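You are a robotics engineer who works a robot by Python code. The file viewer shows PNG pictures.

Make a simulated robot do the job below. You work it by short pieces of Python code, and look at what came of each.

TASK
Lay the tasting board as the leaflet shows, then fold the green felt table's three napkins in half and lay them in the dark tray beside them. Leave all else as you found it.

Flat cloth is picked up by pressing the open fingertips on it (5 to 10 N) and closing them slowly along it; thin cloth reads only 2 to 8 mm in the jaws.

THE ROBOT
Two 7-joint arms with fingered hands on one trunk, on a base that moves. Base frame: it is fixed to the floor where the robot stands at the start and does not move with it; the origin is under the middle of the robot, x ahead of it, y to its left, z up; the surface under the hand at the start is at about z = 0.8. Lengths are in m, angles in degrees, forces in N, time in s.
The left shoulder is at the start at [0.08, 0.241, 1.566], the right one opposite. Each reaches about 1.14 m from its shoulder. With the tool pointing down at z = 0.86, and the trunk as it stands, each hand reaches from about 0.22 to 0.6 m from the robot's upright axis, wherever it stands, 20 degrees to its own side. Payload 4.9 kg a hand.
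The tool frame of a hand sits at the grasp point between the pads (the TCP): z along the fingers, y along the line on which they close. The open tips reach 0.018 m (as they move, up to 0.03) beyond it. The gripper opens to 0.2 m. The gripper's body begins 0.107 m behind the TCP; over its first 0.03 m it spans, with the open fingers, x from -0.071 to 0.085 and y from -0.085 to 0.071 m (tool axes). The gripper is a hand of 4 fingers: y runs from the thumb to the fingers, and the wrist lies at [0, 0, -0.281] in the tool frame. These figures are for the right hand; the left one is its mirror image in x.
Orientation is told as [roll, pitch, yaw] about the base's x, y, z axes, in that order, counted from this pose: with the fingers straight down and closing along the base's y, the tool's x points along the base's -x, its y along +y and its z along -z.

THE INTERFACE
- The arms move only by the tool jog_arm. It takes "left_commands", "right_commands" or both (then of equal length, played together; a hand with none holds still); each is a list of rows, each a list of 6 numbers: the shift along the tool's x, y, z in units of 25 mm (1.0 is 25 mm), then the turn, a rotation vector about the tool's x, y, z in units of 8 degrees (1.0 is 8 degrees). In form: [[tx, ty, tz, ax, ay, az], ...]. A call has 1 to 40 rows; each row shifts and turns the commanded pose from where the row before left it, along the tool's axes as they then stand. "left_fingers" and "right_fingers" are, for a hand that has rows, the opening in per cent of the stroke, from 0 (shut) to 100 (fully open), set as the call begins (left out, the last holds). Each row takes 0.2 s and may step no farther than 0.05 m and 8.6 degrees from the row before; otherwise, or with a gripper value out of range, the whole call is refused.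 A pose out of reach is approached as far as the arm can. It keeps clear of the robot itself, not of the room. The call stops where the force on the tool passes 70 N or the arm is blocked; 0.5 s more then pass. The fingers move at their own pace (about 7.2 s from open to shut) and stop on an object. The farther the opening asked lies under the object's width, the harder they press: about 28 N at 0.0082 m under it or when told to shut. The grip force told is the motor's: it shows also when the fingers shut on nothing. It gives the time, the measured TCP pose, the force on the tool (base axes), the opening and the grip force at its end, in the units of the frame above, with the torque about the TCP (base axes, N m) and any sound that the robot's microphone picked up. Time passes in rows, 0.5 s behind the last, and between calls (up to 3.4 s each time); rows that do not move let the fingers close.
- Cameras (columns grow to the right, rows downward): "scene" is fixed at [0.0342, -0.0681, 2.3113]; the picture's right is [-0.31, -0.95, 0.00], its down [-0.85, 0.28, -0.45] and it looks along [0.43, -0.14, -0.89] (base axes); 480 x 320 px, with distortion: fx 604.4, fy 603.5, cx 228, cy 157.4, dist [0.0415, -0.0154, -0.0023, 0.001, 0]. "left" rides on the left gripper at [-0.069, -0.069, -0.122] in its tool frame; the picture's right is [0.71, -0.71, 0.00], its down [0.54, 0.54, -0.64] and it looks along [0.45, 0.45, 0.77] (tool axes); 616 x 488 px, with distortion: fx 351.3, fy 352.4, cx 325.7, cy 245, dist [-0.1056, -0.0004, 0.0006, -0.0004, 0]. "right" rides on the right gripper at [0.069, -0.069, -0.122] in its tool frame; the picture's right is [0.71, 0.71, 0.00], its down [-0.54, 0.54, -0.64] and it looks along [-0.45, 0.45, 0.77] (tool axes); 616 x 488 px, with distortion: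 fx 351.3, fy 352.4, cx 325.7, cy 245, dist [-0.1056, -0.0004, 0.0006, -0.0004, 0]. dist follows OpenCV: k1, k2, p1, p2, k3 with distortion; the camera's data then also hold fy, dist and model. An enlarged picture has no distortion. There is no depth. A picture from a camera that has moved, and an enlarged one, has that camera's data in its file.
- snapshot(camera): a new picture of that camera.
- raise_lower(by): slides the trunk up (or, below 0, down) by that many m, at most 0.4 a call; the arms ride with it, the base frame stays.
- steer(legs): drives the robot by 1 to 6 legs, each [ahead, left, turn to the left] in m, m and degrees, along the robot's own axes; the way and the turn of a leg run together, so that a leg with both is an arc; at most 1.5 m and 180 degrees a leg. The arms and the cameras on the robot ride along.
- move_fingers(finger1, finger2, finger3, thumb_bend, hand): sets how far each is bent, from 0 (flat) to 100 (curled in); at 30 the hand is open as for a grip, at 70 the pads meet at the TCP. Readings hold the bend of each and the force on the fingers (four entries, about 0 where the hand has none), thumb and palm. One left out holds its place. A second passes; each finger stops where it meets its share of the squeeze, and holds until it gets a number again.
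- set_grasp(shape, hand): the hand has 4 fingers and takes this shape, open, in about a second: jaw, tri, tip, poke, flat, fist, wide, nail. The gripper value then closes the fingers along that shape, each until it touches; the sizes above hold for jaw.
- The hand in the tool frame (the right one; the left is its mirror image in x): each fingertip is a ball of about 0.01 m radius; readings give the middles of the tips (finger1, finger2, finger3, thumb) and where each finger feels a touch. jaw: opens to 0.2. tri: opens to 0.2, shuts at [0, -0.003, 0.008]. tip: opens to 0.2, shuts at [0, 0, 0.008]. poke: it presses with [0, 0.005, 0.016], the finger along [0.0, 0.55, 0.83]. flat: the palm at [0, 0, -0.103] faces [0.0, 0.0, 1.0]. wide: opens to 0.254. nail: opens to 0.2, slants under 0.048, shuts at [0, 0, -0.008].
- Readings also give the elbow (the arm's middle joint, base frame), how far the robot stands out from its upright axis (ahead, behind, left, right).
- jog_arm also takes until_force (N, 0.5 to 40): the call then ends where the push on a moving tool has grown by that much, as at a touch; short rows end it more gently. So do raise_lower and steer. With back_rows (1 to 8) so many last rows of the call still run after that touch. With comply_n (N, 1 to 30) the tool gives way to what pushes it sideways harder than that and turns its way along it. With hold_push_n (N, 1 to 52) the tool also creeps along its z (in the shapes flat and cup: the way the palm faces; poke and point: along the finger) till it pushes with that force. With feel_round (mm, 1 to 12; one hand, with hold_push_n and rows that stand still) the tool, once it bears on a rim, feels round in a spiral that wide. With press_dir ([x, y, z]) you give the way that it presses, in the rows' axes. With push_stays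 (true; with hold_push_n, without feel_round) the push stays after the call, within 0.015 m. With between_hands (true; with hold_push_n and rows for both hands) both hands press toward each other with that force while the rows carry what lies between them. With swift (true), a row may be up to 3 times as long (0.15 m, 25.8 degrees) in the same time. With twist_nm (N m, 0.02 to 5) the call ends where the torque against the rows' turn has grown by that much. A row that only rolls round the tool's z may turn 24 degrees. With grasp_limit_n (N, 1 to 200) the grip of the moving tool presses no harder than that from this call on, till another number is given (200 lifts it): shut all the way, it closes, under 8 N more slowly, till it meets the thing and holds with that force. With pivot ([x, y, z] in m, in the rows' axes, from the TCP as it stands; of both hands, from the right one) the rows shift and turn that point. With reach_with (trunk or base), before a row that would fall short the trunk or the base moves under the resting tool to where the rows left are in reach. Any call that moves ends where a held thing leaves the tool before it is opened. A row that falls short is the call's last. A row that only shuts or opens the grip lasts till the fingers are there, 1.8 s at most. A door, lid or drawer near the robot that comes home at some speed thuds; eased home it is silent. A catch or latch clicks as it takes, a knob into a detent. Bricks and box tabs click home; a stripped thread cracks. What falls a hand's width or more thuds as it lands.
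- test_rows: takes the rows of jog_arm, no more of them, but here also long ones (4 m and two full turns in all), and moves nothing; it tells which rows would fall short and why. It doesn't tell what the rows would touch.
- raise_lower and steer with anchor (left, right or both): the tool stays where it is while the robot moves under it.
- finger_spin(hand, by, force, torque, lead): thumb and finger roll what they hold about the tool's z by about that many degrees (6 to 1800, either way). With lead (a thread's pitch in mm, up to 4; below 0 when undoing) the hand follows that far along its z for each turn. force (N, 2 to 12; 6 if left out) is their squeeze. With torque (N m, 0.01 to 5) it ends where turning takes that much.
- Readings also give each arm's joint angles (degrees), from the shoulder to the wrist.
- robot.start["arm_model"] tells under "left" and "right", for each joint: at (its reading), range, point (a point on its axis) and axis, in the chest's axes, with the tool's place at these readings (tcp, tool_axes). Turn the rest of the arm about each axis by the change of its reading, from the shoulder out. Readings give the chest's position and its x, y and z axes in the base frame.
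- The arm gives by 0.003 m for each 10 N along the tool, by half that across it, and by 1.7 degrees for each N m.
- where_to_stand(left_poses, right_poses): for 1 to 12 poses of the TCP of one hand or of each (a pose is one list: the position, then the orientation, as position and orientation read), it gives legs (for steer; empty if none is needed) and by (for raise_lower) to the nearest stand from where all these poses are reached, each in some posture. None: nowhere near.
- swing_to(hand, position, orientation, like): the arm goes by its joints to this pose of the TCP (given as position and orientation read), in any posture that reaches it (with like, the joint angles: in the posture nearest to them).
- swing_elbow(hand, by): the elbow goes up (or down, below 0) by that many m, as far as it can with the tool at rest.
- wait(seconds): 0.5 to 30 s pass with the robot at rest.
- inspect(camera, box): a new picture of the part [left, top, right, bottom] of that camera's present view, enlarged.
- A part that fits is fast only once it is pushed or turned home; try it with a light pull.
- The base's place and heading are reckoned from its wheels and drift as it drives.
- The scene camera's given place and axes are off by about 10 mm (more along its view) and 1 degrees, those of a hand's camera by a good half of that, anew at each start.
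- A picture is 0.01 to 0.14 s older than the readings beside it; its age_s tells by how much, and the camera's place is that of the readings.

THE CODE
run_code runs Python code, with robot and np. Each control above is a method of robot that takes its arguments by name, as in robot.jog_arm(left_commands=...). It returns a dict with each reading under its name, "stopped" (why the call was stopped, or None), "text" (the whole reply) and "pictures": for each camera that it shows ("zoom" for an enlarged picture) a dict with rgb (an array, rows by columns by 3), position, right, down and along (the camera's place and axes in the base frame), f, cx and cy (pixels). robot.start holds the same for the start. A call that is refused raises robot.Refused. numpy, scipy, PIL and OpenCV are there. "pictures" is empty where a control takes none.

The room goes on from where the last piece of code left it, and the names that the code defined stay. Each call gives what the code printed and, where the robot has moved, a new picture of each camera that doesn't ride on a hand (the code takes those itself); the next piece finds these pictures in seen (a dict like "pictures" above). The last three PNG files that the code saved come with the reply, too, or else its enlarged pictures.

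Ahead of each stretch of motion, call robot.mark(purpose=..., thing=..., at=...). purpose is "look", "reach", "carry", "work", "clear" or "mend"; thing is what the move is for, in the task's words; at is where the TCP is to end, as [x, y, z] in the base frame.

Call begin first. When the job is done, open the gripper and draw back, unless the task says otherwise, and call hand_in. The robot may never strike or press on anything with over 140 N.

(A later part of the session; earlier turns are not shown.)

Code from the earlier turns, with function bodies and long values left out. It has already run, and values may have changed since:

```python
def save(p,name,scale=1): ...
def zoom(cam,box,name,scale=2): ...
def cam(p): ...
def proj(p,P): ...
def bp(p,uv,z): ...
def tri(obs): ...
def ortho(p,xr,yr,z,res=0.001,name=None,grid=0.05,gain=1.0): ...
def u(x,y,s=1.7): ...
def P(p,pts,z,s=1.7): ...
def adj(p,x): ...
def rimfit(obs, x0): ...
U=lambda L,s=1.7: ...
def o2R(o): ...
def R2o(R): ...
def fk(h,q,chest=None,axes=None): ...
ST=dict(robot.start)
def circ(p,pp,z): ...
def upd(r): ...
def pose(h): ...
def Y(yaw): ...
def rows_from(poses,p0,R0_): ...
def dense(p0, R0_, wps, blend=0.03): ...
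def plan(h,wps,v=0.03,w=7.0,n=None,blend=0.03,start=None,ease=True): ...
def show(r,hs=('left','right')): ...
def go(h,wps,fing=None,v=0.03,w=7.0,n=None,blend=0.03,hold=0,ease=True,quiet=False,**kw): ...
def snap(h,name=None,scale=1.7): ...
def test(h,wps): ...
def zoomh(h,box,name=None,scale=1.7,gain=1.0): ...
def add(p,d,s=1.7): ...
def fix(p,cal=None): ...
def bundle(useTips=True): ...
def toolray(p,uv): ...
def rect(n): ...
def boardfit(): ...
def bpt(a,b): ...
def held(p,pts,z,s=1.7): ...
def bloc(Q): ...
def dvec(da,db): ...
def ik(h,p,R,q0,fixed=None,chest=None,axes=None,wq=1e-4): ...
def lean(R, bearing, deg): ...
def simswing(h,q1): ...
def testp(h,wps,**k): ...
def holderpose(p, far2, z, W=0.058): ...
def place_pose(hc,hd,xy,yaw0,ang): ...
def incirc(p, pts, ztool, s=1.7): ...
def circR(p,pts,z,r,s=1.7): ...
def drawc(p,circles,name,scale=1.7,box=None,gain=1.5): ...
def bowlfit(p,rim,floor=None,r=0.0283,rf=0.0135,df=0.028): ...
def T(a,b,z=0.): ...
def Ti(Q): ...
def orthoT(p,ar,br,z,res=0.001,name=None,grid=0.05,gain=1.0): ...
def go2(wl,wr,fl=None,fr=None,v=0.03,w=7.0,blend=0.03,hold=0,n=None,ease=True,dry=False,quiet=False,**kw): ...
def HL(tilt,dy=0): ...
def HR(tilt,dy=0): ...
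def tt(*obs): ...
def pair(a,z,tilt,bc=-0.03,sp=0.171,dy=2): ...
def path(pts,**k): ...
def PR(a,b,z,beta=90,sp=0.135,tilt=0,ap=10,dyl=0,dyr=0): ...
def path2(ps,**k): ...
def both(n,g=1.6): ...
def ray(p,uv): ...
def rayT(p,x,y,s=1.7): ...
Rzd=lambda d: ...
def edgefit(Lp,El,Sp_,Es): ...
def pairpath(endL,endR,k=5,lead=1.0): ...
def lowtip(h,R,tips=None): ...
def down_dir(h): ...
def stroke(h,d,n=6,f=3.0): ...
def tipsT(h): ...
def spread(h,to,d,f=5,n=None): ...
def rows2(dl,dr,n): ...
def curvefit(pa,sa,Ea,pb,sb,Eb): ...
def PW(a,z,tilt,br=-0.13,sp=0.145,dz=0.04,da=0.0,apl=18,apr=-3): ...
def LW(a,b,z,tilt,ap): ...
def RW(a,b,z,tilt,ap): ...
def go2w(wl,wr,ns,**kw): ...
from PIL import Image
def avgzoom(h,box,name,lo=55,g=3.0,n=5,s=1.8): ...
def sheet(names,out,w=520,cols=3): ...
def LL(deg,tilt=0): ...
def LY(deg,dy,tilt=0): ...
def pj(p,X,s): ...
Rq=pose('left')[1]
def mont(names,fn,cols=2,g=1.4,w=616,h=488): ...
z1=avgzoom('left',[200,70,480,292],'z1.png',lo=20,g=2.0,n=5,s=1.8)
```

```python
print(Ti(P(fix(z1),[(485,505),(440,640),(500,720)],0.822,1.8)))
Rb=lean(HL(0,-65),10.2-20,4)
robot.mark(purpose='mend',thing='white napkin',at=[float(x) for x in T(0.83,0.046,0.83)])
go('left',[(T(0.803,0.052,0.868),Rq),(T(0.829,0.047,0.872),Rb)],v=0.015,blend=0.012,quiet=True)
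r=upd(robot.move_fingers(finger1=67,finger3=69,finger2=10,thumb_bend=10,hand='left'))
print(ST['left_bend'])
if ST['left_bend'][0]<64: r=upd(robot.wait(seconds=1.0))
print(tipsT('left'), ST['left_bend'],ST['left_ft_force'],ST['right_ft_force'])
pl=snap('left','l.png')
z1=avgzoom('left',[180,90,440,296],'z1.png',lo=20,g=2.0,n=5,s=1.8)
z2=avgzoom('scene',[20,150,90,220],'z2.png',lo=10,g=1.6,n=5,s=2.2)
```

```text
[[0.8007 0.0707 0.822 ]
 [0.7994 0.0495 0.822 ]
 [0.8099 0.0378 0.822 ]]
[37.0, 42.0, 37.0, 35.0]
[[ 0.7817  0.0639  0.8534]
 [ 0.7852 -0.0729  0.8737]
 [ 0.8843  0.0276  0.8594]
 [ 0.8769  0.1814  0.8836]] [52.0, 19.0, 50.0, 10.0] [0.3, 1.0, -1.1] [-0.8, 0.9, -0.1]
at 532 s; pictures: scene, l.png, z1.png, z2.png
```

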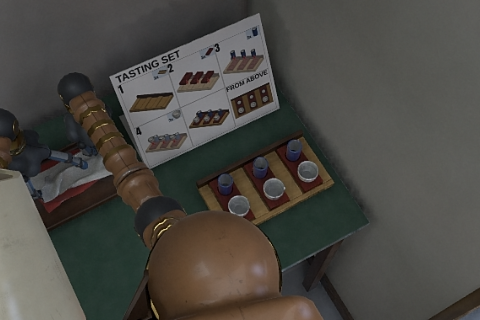

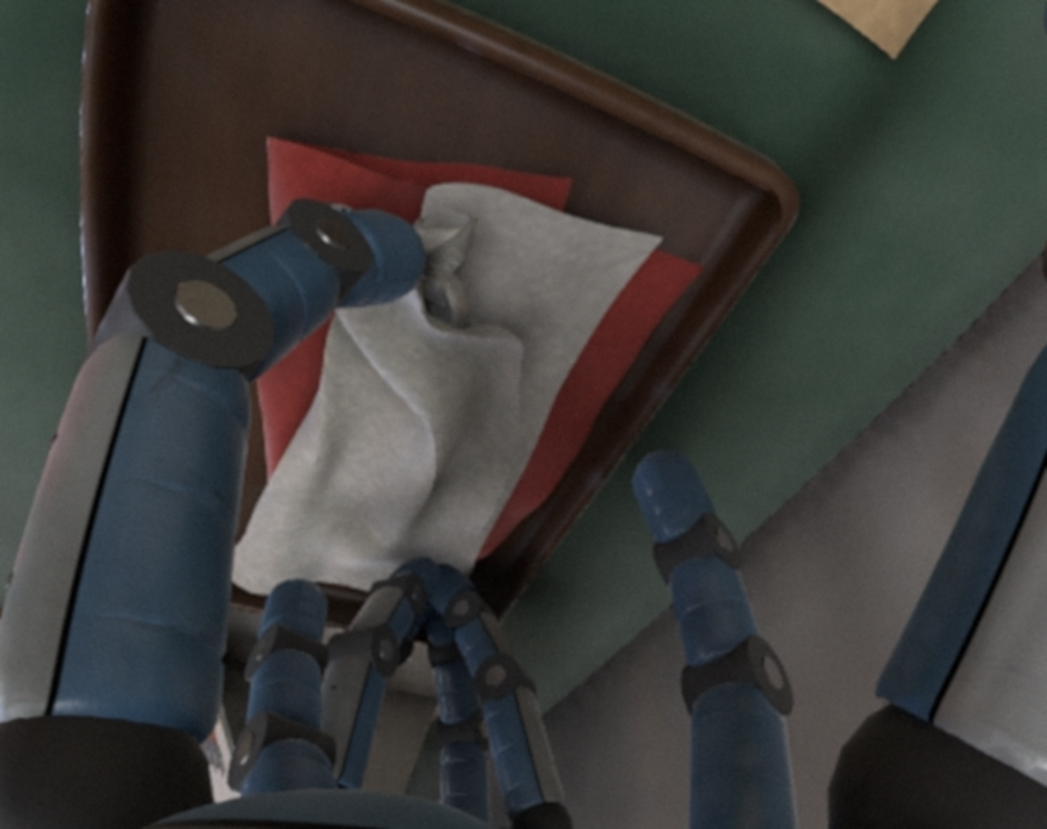

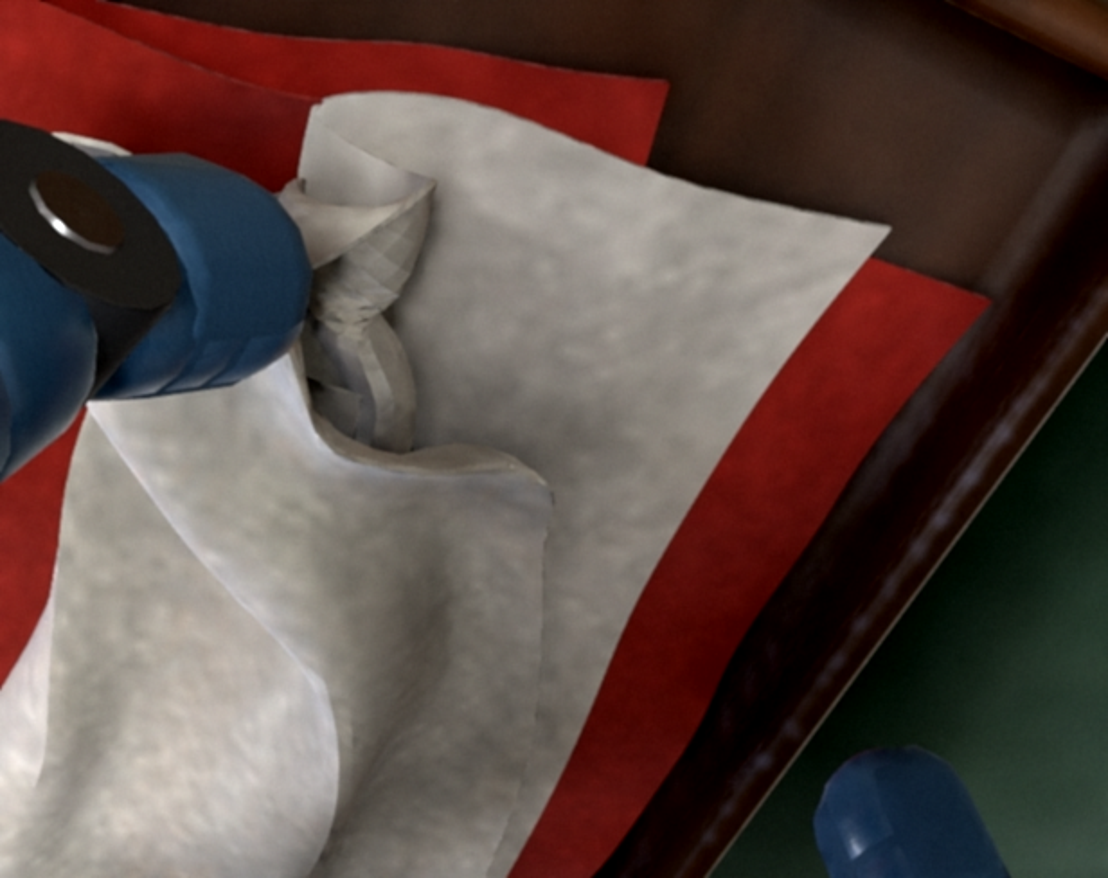

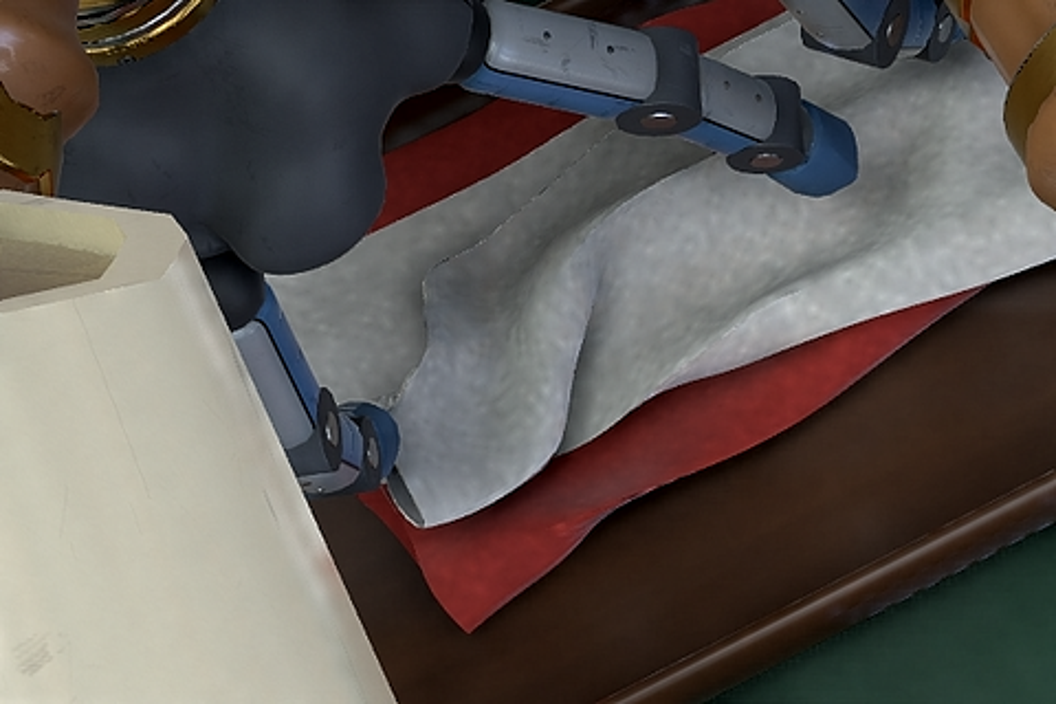

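```python
print('edge',Ti(P(fix(z1),[(890,228),(780,370),(690,510),(620,640),(560,770),(650,168),(380,92),(315,103)],0.812,1.8)))
print('pleat',Ti(P(fix(z1),[(433,182),(385,312),(412,410)],0.822,1.8)))
print('B',Ti(P(fix(z1),[(450,447),(520,462),(552,492),(545,600),(530,750)],0.822,1.8)))
print('red',Ti(P(fix(z1),[(668,80),(990,297)],0.808,1.8)))
```

```text
edge [[ 0.8579  0.0852  0.812 ]
 [ 0.8552  0.061   0.812 ]
 [ 0.8546  0.0345  0.812 ]
 [ 0.856   0.0069  0.812 ]
 [ 0.8593 -0.0247  0.812 ]
 [ 0.8257  0.0796  0.812 ]
 [ 0.7919  0.0747  0.812 ]
 [ 0.7853  0.0703  0.812 ]]
pleat [[0.8005 0.0711 0.822 ]
 [0.8009 0.0527 0.822 ]
 [0.8089 0.0406 0.822 ]]
B [[ 0.8156  0.0371  0.822 ]
 [ 0.8252  0.0386  0.822 ]
 [ 0.8312  0.0358  0.822 ]
 [ 0.8381  0.0174  0.822 ]
 [ 0.8484 -0.0127  0.822 ]]
red [[0.8238 0.0891 0.808 ]
 [0.878  0.081  0.808 ]]
at 532 s; pictures: none, as the robot has not moved
```

```python
Rb2=lean(HL(0,-63),10.2+162,3)
go('left',[(T(0.834,0.0505,0.868),Rb2)],n=4,quiet=True)
print(ST['left_bend'])
go('left',[(T(0.834,0.0505,0.836),Rb2)],v=0.012,quiet=True)
print(tipsT('left'))
go('left',[(T(0.834,0.0505,0.822),Rb2)],v=0.002,ease=False,until_force=6)
print(tipsT('left'), ST['left_bend'],ST['left_ft_force'],ST['right_ft_force'])
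pl=snap('left','l.png')
z1=avgzoom('left',[150,90,430,312],'z1.png',lo=20,g=2.0,n=5,s=1.8)
z2=avgzoom('scene',[20,150,90,220],'z2.png',lo=10,g=1.6,n=5,s=2.2)
```

```text
[67.0, 10.0, 69.0, 10.0]
[[ 0.8184  0.0551  0.8292]
 [ 0.7909 -0.0823  0.8457]
 [ 0.8454  0.0455  0.8272]
 [ 0.8782  0.1807  0.8449]]
t 537.1 stopped stopped in row 7 (left hand): the force on the tool changed by as much as was asked; the commanded pose now lies on the row's line, as far along as the tool got chest z 1.5376
left [0.8127, 0.1971, 0.825] [0.1, -3.1, 172.3] F [0.7, 0.8, 2.5] w 0.126 g 0.0 elbow [0.443, 0.306, 1.236]
   q [-18.7, 42.6, -14.5, 36.0, 10.6, -80.6, -80.6] ff [0.1, 0.0, 0.1, 0.0, 0.0, 0.0] tips [[-0.0164, -0.0004, 0.0075], [-0.0001, 0.1387, -0.0094], [0.0108, -0.0003, 0.0073], [-0.0002, -0.1384, -0.0096]]
  + left joints allow a turn about the tool's z of [100.0, -260.0]
  + stopped in row 7 (left hand) the force on the tool changed by as much as was asked; the commanded pose now lies on the row's line, as far along as the tool got
[[ 0.8189  0.0556  0.8184]
 [ 0.7925 -0.082   0.8346]
 [ 0.8447  0.0471  0.8171]
 [ 0.8776  0.1817  0.8344]] [67.0, 10.0, 70.0, 10.0] [0.7, 0.8, 2.5] [-1.1, 0.9, -0.1]
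at 537 s; pictures: scene, l.png, z1.png, z2.png
```

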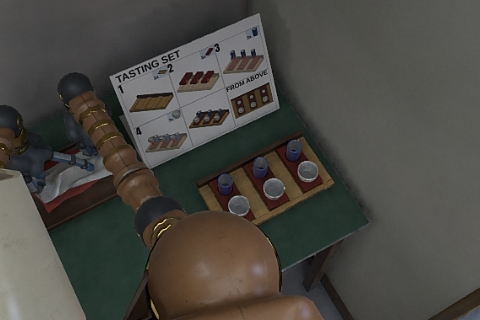

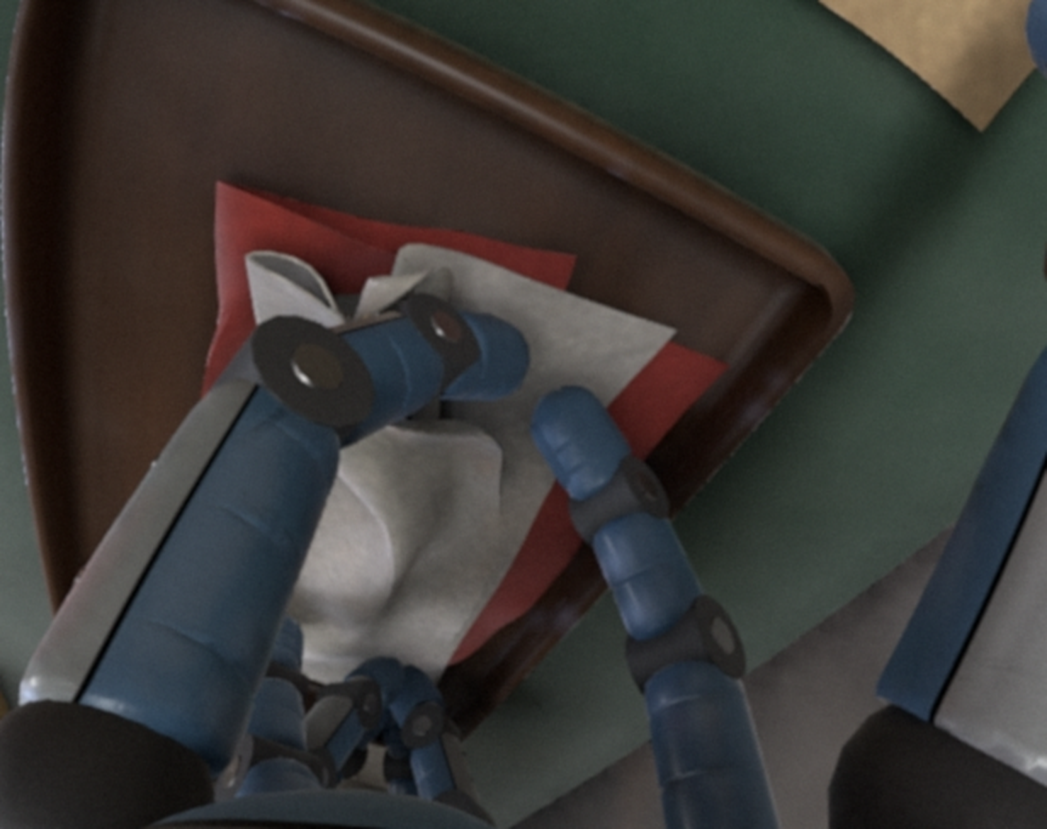

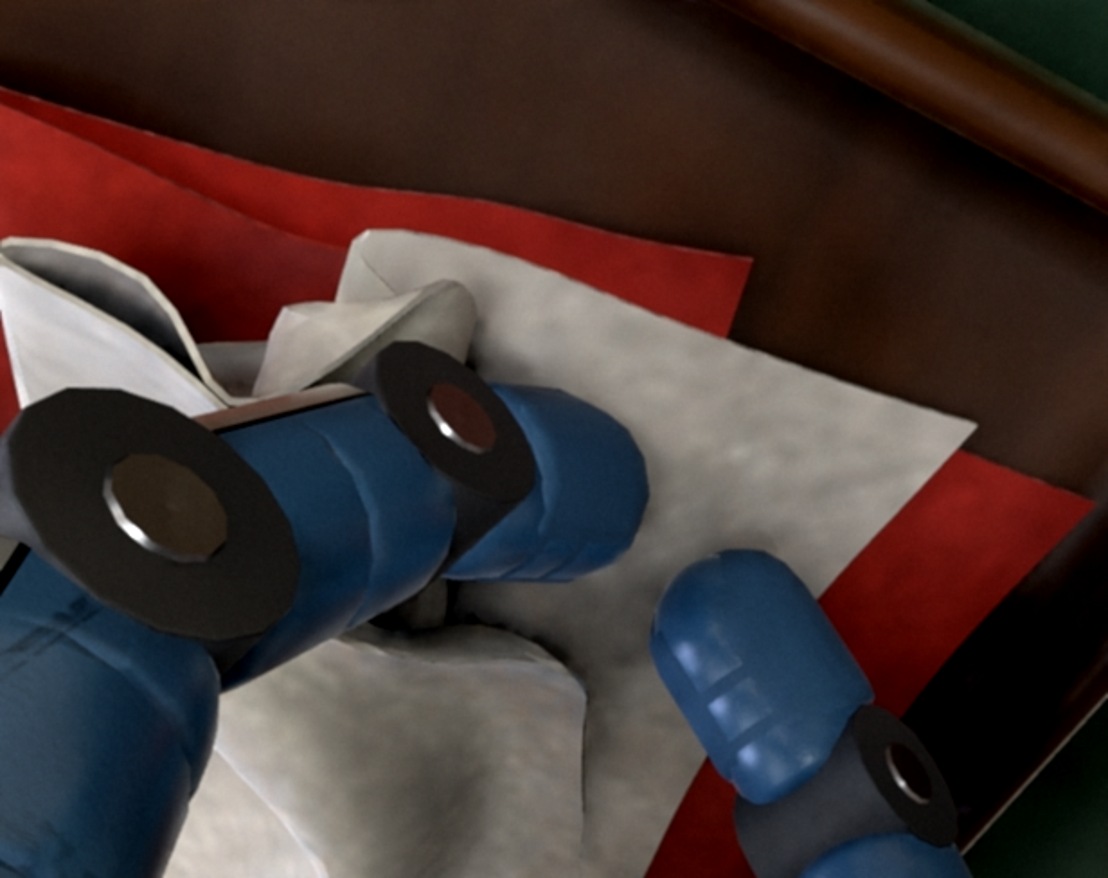

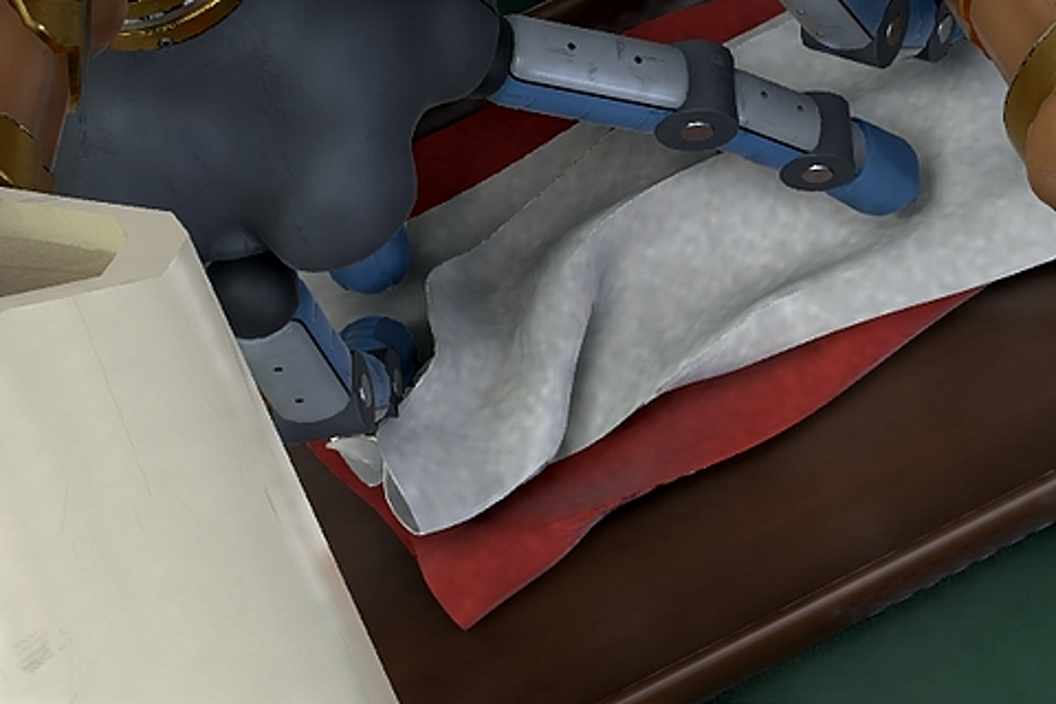

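```python
p0=Ti(pose('left')[0])[0]
go('left',[(T(p0[0],p0[1],p0[2]-0.0015),Rb2)],n=1,quiet=True)
print(ST['left_ft_force'])
r=upd(robot.move_fingers(finger1=53,hand='left'))
print(tipsT('left'), ST['left_bend'],ST['left_ft_force'],ST['right_ft_force'],ST['left_finger forces'])
pl=snap('left','l.png')
z1=avgzoom('left',[90,90,400,336],'z1.png',lo=20,g=2.0,n=5,s=1.8)
z2=avgzoom('scene',[20,155,90,225],'z2.png',lo=10,g=1.6,n=5,s=2.2)
```

```text
[2.0, 0.0, 4.1]
[[ 0.7963  0.0626  0.8202]
 [ 0.7923 -0.0822  0.8332]
 [ 0.8444  0.0472  0.8169]
 [ 0.877   0.1816  0.8354]] [58.0, 10.0, 70.0, 10.0] [1.5, -0.1, 4.3] [-1.0, 1.0, -0.1] [0.1, 0.1, 0.0, 0.0, 0.1, 0.1]
at 539 s; pictures: scene, l.png, z1.png, z2.png
```

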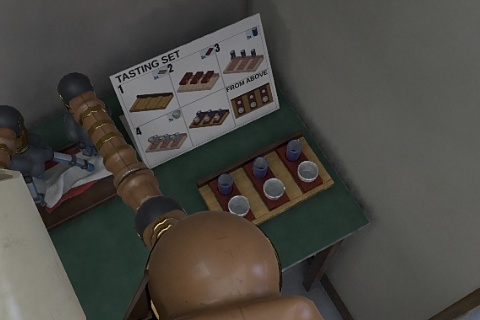

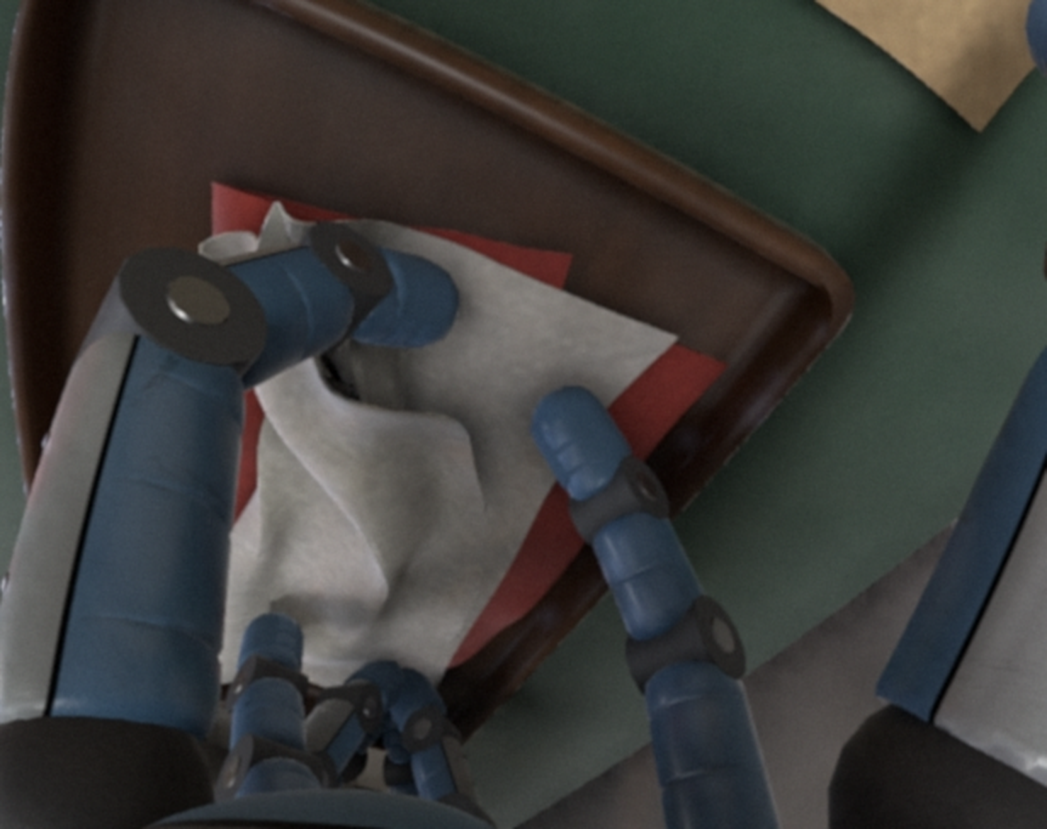

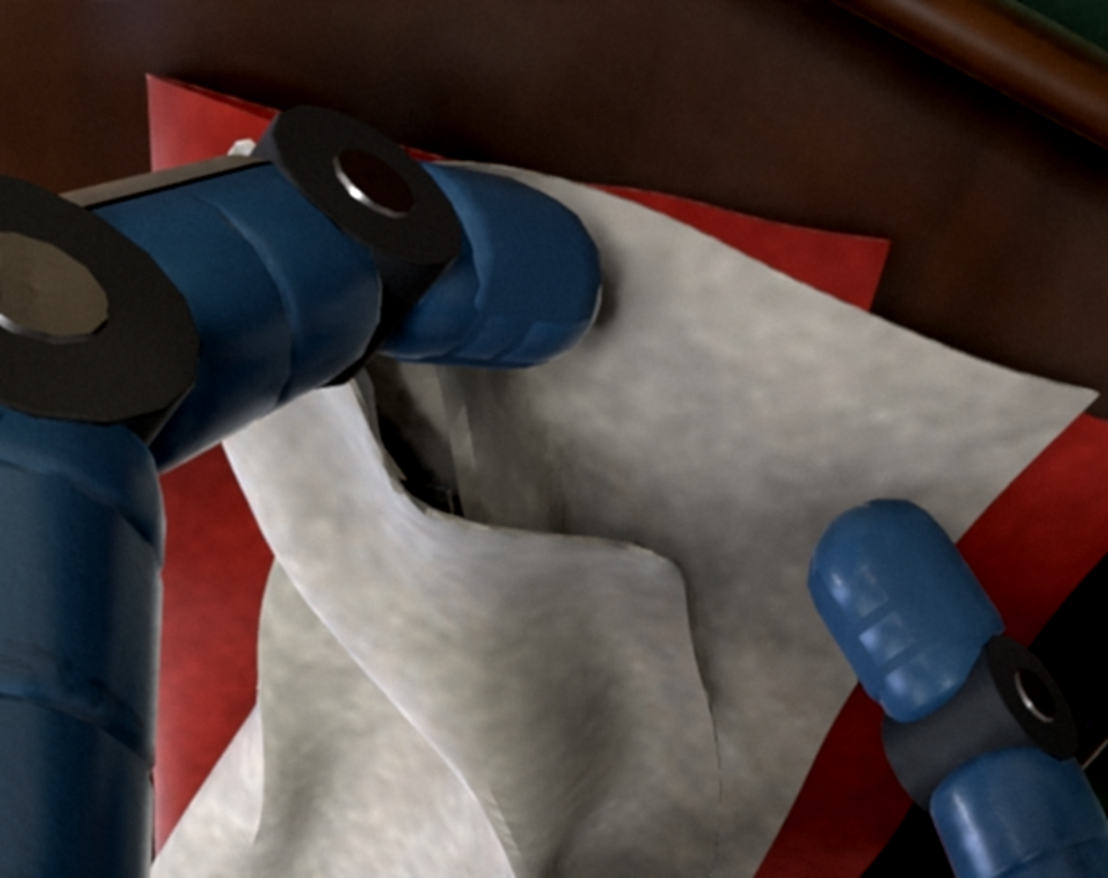

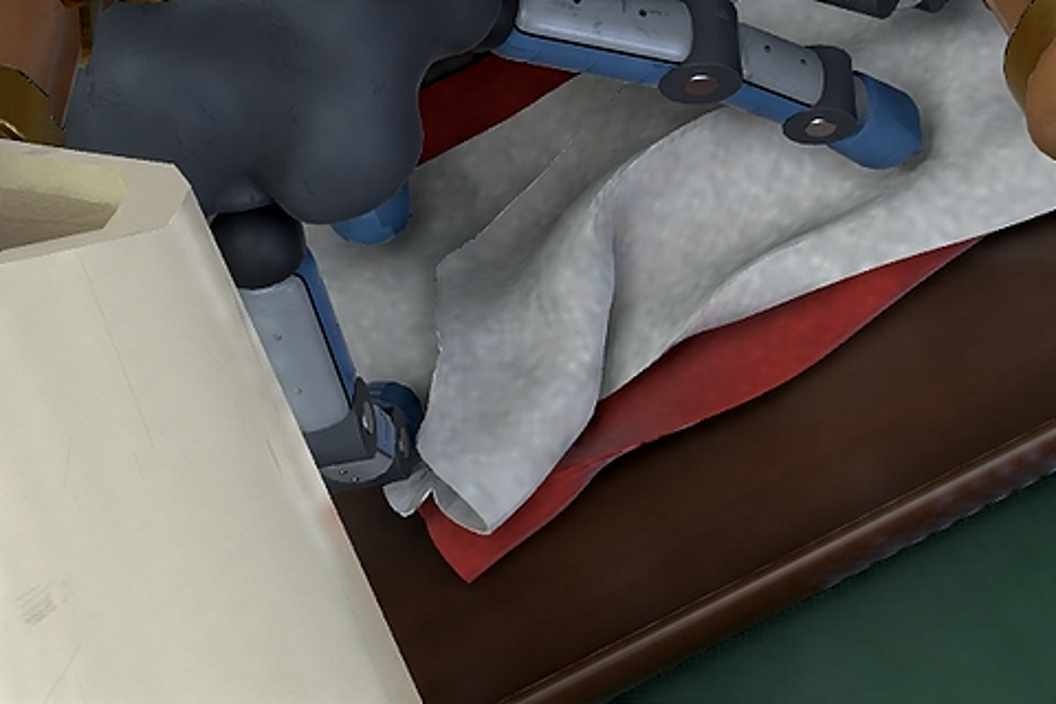

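```python
r=upd(robot.move_fingers(finger1=44,hand='left'))
print(tipsT('left'), ST['left_bend'],ST['left_ft_force'],ST['right_ft_force'],ST['left_finger forces'])
pl=snap('left','l.png')
z1=avgzoom('left',[50,70,380,331],'z1.png',lo=20,g=2.0,n=5,s=1.8)
z2=avgzoom('scene',[20,160,90,230],'z2.png',lo=10,g=1.6,n=5,s=2.2)
```

```text
[[ 0.7643  0.073   0.8205]
 [ 0.7923 -0.0822  0.8332]
 [ 0.8444  0.0472  0.8169]
 [ 0.877   0.1816  0.8354]] [44.0, 10.0, 70.0, 10.0] [1.5, -0.1, 4.2] [-1.0, 1.0, -0.2] [0.1, 0.1, 0.0, 0.0, 0.0, 0.0]
at 540 s; pictures: scene, l.png, z1.png, z2.png
```

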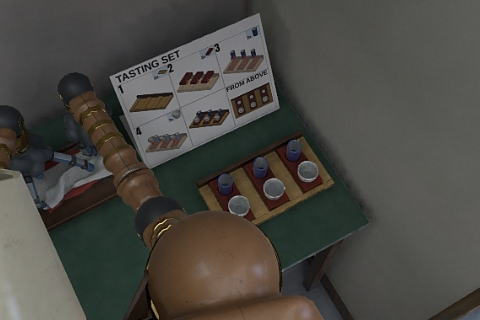

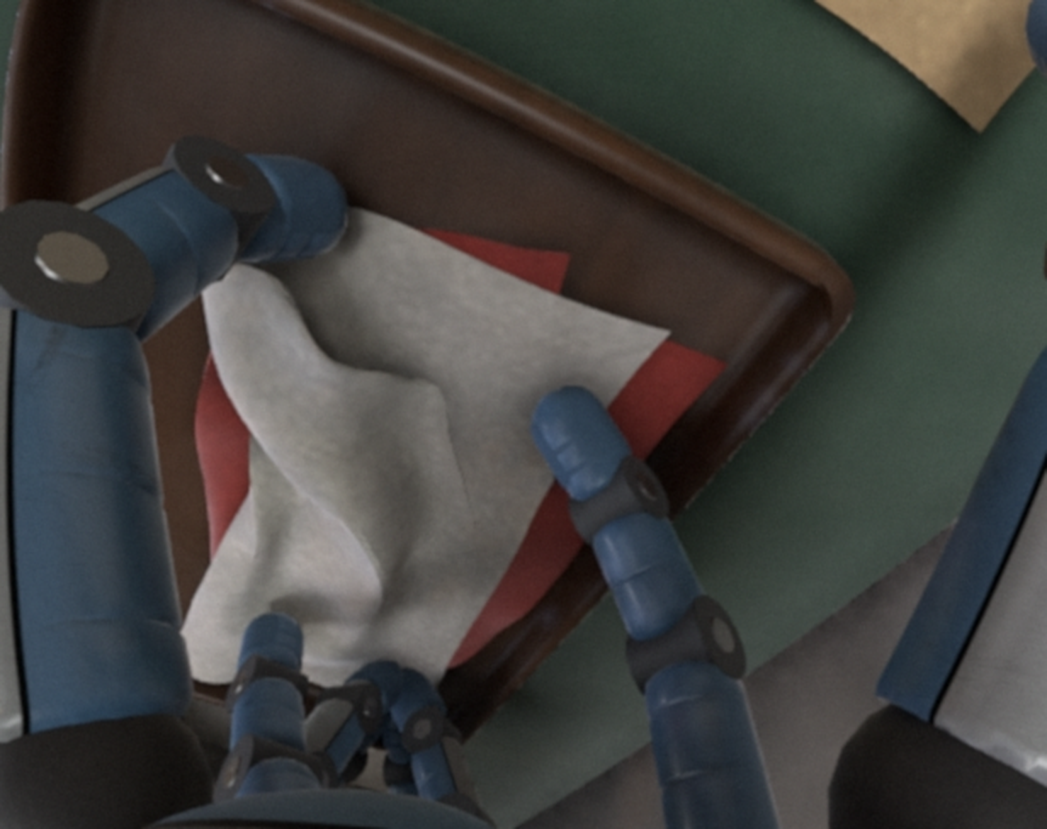

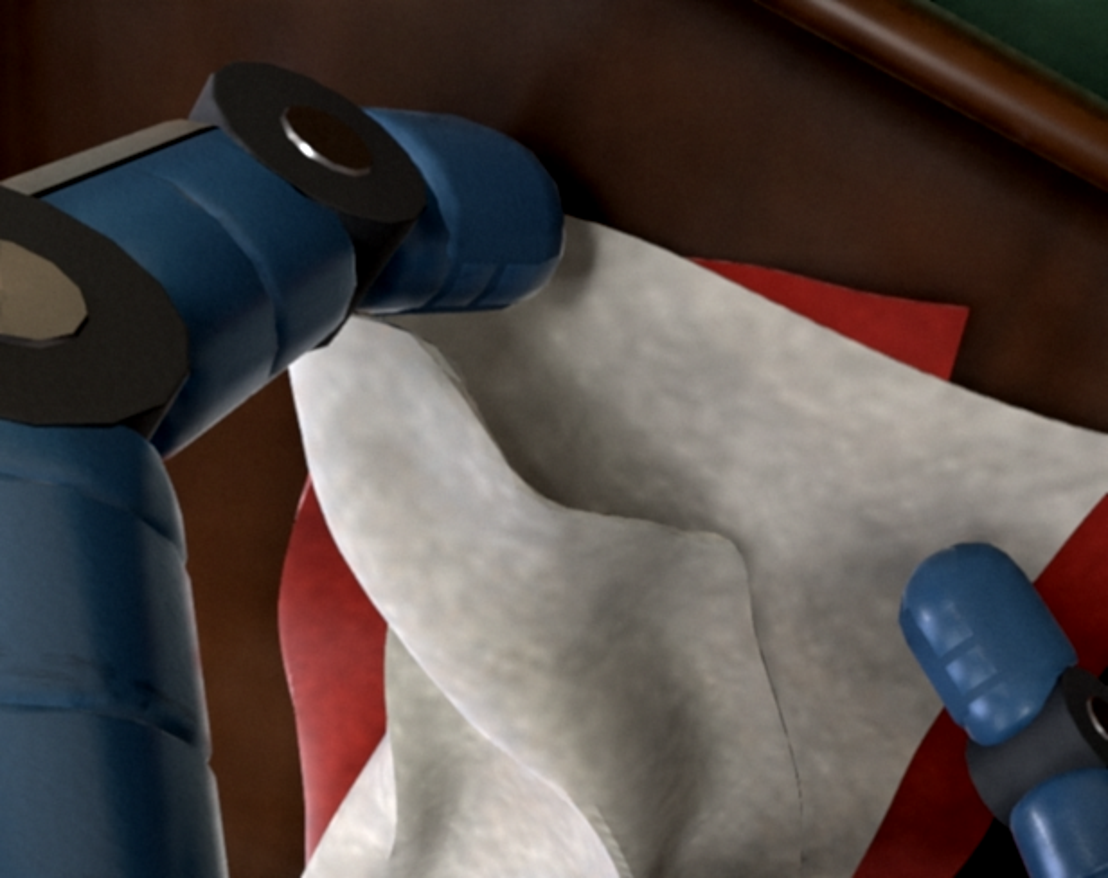

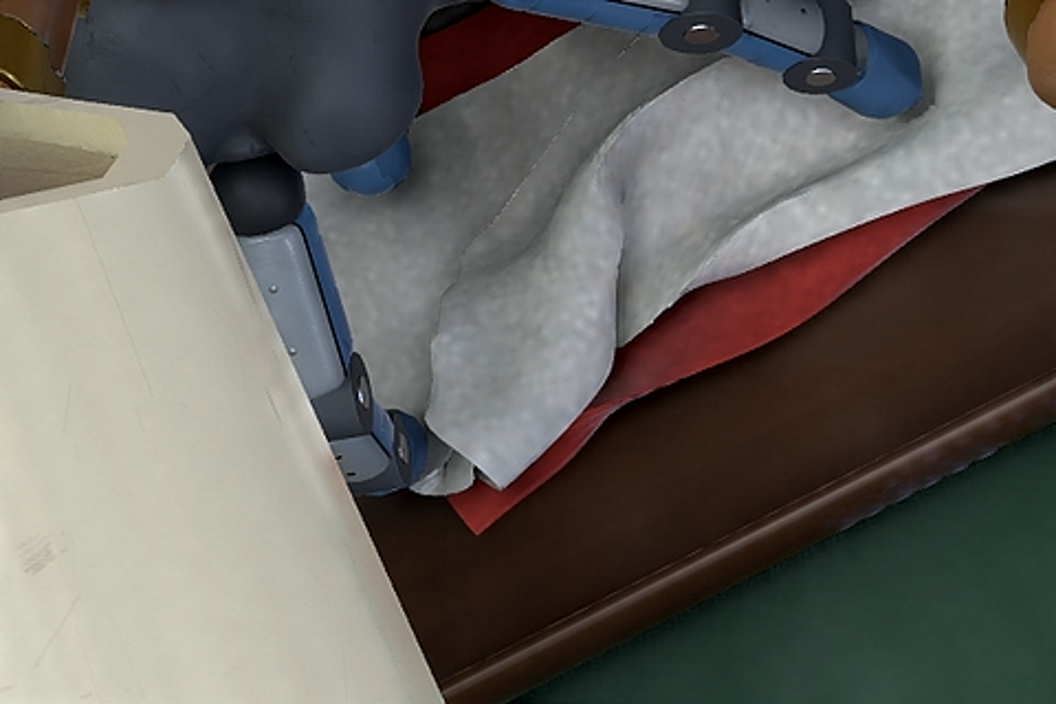

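```python
r=upd(robot.move_fingers(finger1=37,hand='left'))
print(tipsT('left'), ST['left_bend'],ST['left_ft_force'])
z0=avgzoom('scene',[20,160,90,230],'z0.png',lo=10,g=1.6,n=5,s=2.2)
go('left',[(T(0.834,0.056,0.85),Rb2),(T(0.815,0.066,0.878),Rb2)],v=0.012,blend=0.012,quiet=True)
print(tipsT('left'))
z1=avgzoom('left',[120,100,420,338],'z1.png',lo=20,g=2.0,n=5,s=1.8)
z2=avgzoom('scene',[20,160,90,230],'z2.png',lo=10,g=1.6,n=5,s=2.2)
```

```text
[[ 0.7462  0.078   0.8208]
 [ 0.7923 -0.0822  0.8332]
 [ 0.8444  0.0472  0.8169]
 [ 0.877   0.1816  0.8354]] [37.0, 10.0, 70.0, 10.0] [1.5, -0.1, 4.1]
[[ 0.7254  0.095   0.8725]
 [ 0.7712 -0.0651  0.8869]
 [ 0.8248  0.0631  0.8682]
 [ 0.8563  0.1987  0.8861]]
at 543 s; pictures: scene, z0.png, z1.png, z2.png
```

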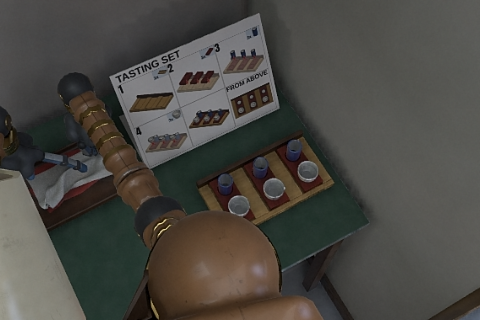

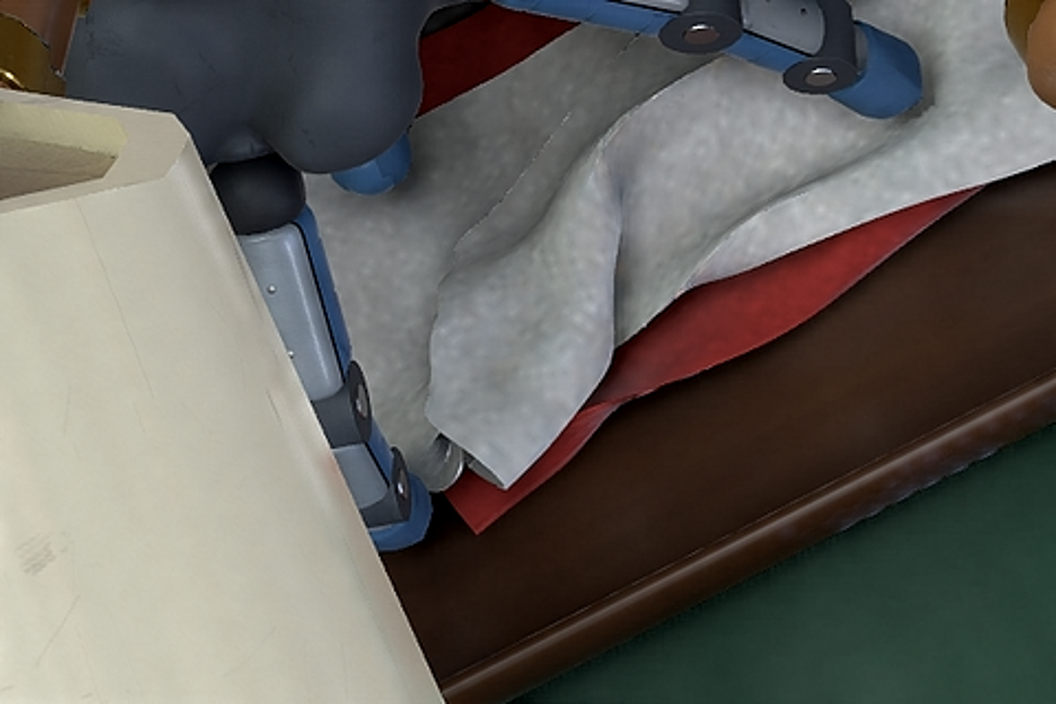

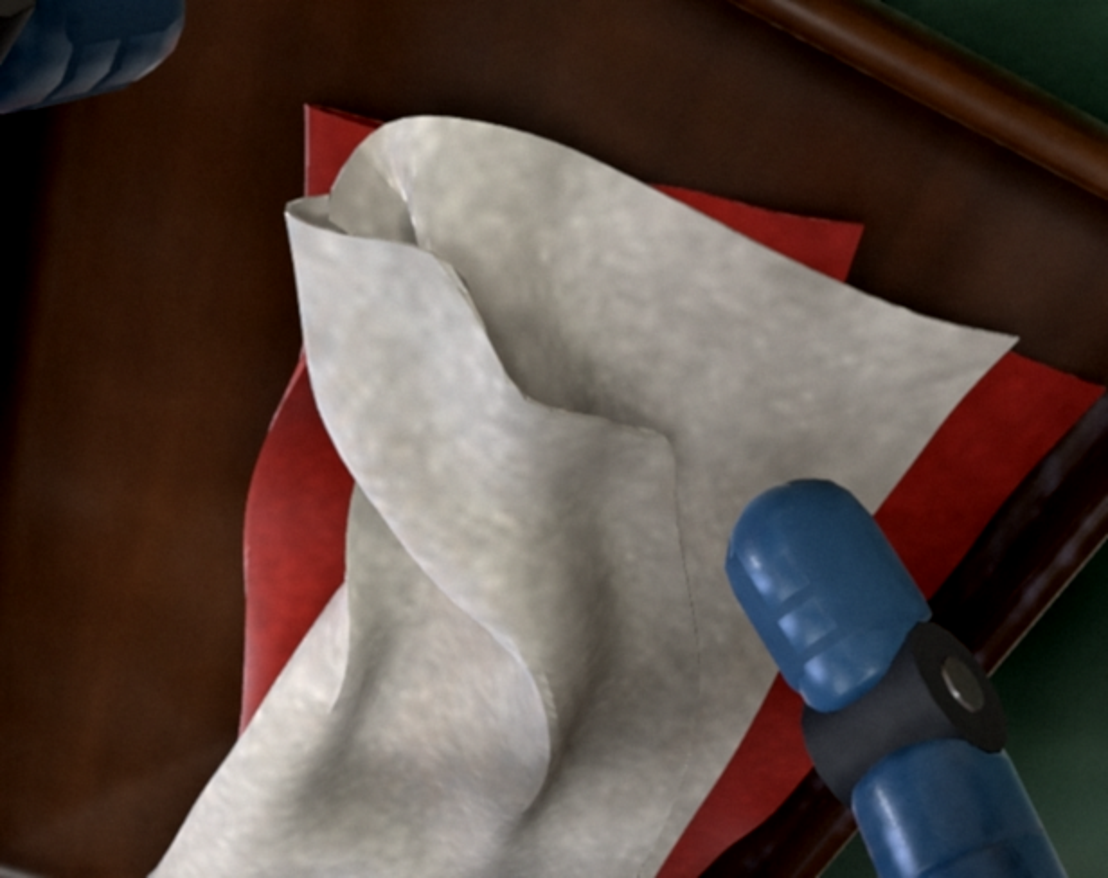

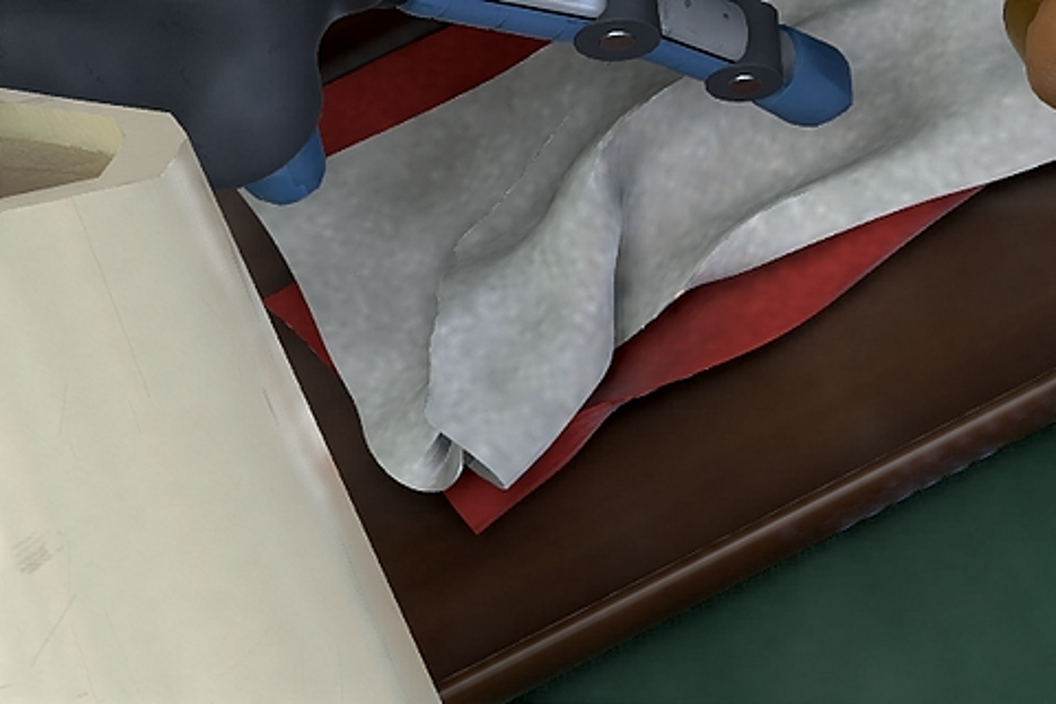

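```python
def epi(pa,xa,sa,pb,curve,sb):
    best=None
    cv=np.array(curve,float); pts=np.concatenate([np.linspace(cv[i],cv[i+1],20) for i in range(len(cv)-1)])
    for q in pts:
        X,e=tt((pa,xa,sa),(pb,tuple(q),sb))
        if best is None or e<best[1]: best=(X.round(4),float(e),q.round())
    return best
edge=[(505,488),(428,422),(430,345),(440,295),(452,275),(455,248),(500,200),(572,110)]
for nm,x in [('p3',(286,210)),('A',(435,255)),('A-D',(480,320)),('D',(525,398)),('m',(600,418)),('B',(668,437)),('e',(690,600))]:
    print(nm,epi(z1,x,1.8,z2,edge,2.2))
ridge=[(505,488),(560,430),(605,375),(613,320),(620,230),(605,150),(670,85)]
for x in [(305,350),(350,475),(420,565),(510,650),(550,740)]:
    print(x,epi(z1,x,1.8,z2,ridge,2.2))
print('loop',tt((z1,(400,118),1.8),(z2,(435,491),2.2)),tt((z1,(332,190),1.8),(z2,(462,460),2.2)))
print('lower corner',Ti(P(fix(z1),[(1018,338)],0.812,1.8)))
```

```text
p3 (array([0.7398, 0.0523, 0.8199]), 0.0, array([501., 485.]))
A (array([0.7634, 0.061 , 0.8286]), 0.0001, array([428., 414.]))
A-D (array([0.7732, 0.056 , 0.8322]), 0.0, array([429., 369.]))
D (array([0.7839, 0.049 , 0.8364]), 0.0001, array([435., 319.]))
m (array([0.7971, 0.0442, 0.8256]), 0.0, array([446., 286.]))
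B (array([0.8107, 0.0395, 0.8149]), 0.0001, array([455., 252.]))
e (array([0.8312, 0.005 , 0.8129]), 0.0001, array([549., 138.]))
(305, 350) (array([0.7487, 0.0295, 0.8201]), 0.0002, array([569., 418.]))
(350, 475) (array([0.763 , 0.0112, 0.8243]), 0.0, array([610., 337.]))
(420, 565) (array([0.78  , 0.0014, 0.8285]), 0.0001, array([617., 263.]))
(510, 650) (array([ 0.8011, -0.0062,  0.833 ]), 0.0, array([611., 179.]))
(550, 740) (array([ 0.8165, -0.0246,  0.8337]), 0.0001, array([653., 102.]))
loop (array([0.7505, 0.0697, 0.8103]), np.float64(0.0007)) (array([0.7474, 0.0597, 0.8244]), np.float64(0.002))
lower corner [[0.8557 0.0847 0.812 ]]
at 543 s; pictures: none, as the robot has not moved
```

```python
Rq=HL(0,-63)
robot.mark(purpose='mend',thing='white napkin',at=[float(x) for x in T(0.789,0.044,0.832)])
r=upd(robot.move_fingers(finger1=10,finger3=10,finger2=64,thumb_bend=64,hand='left'))
go('left',[(T(0.789,0.044,0.876),Rq)],n=7,quiet=True)
print(ST['left_bend'])
if ST['left_bend'][1]<62 or ST['left_bend'][2]>16: r=upd(robot.wait(seconds=0.6)); print(ST['left_bend'])
go('left',[(T(0.789,0.044,0.832),Rq)],v=0.009,quiet=True)
print(tipsT('left'),ST['left_bend'],ST['left_ft_force'])
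z1=avgzoom('left',[200,120,420,294],'z1.png',lo=20,g=2.0,n=5,s=1.8)
z2=avgzoom('scene',[20,160,80,220],'z2.png',lo=10,g=1.6,n=5,s=2.2)
```

```text
[8.0, 64.0, 16.0, 64.0]
[[0.6566 0.088  0.8418]
 [0.7802 0.0191 0.8239]
 [0.9214 0.0013 0.8412]
 [0.7961 0.0669 0.8229]] [8.0, 64.0, 10.0, 64.0] [0.7, 0.5, 0.4]
at 548 s; pictures: scene, z1.png, z2.png
```

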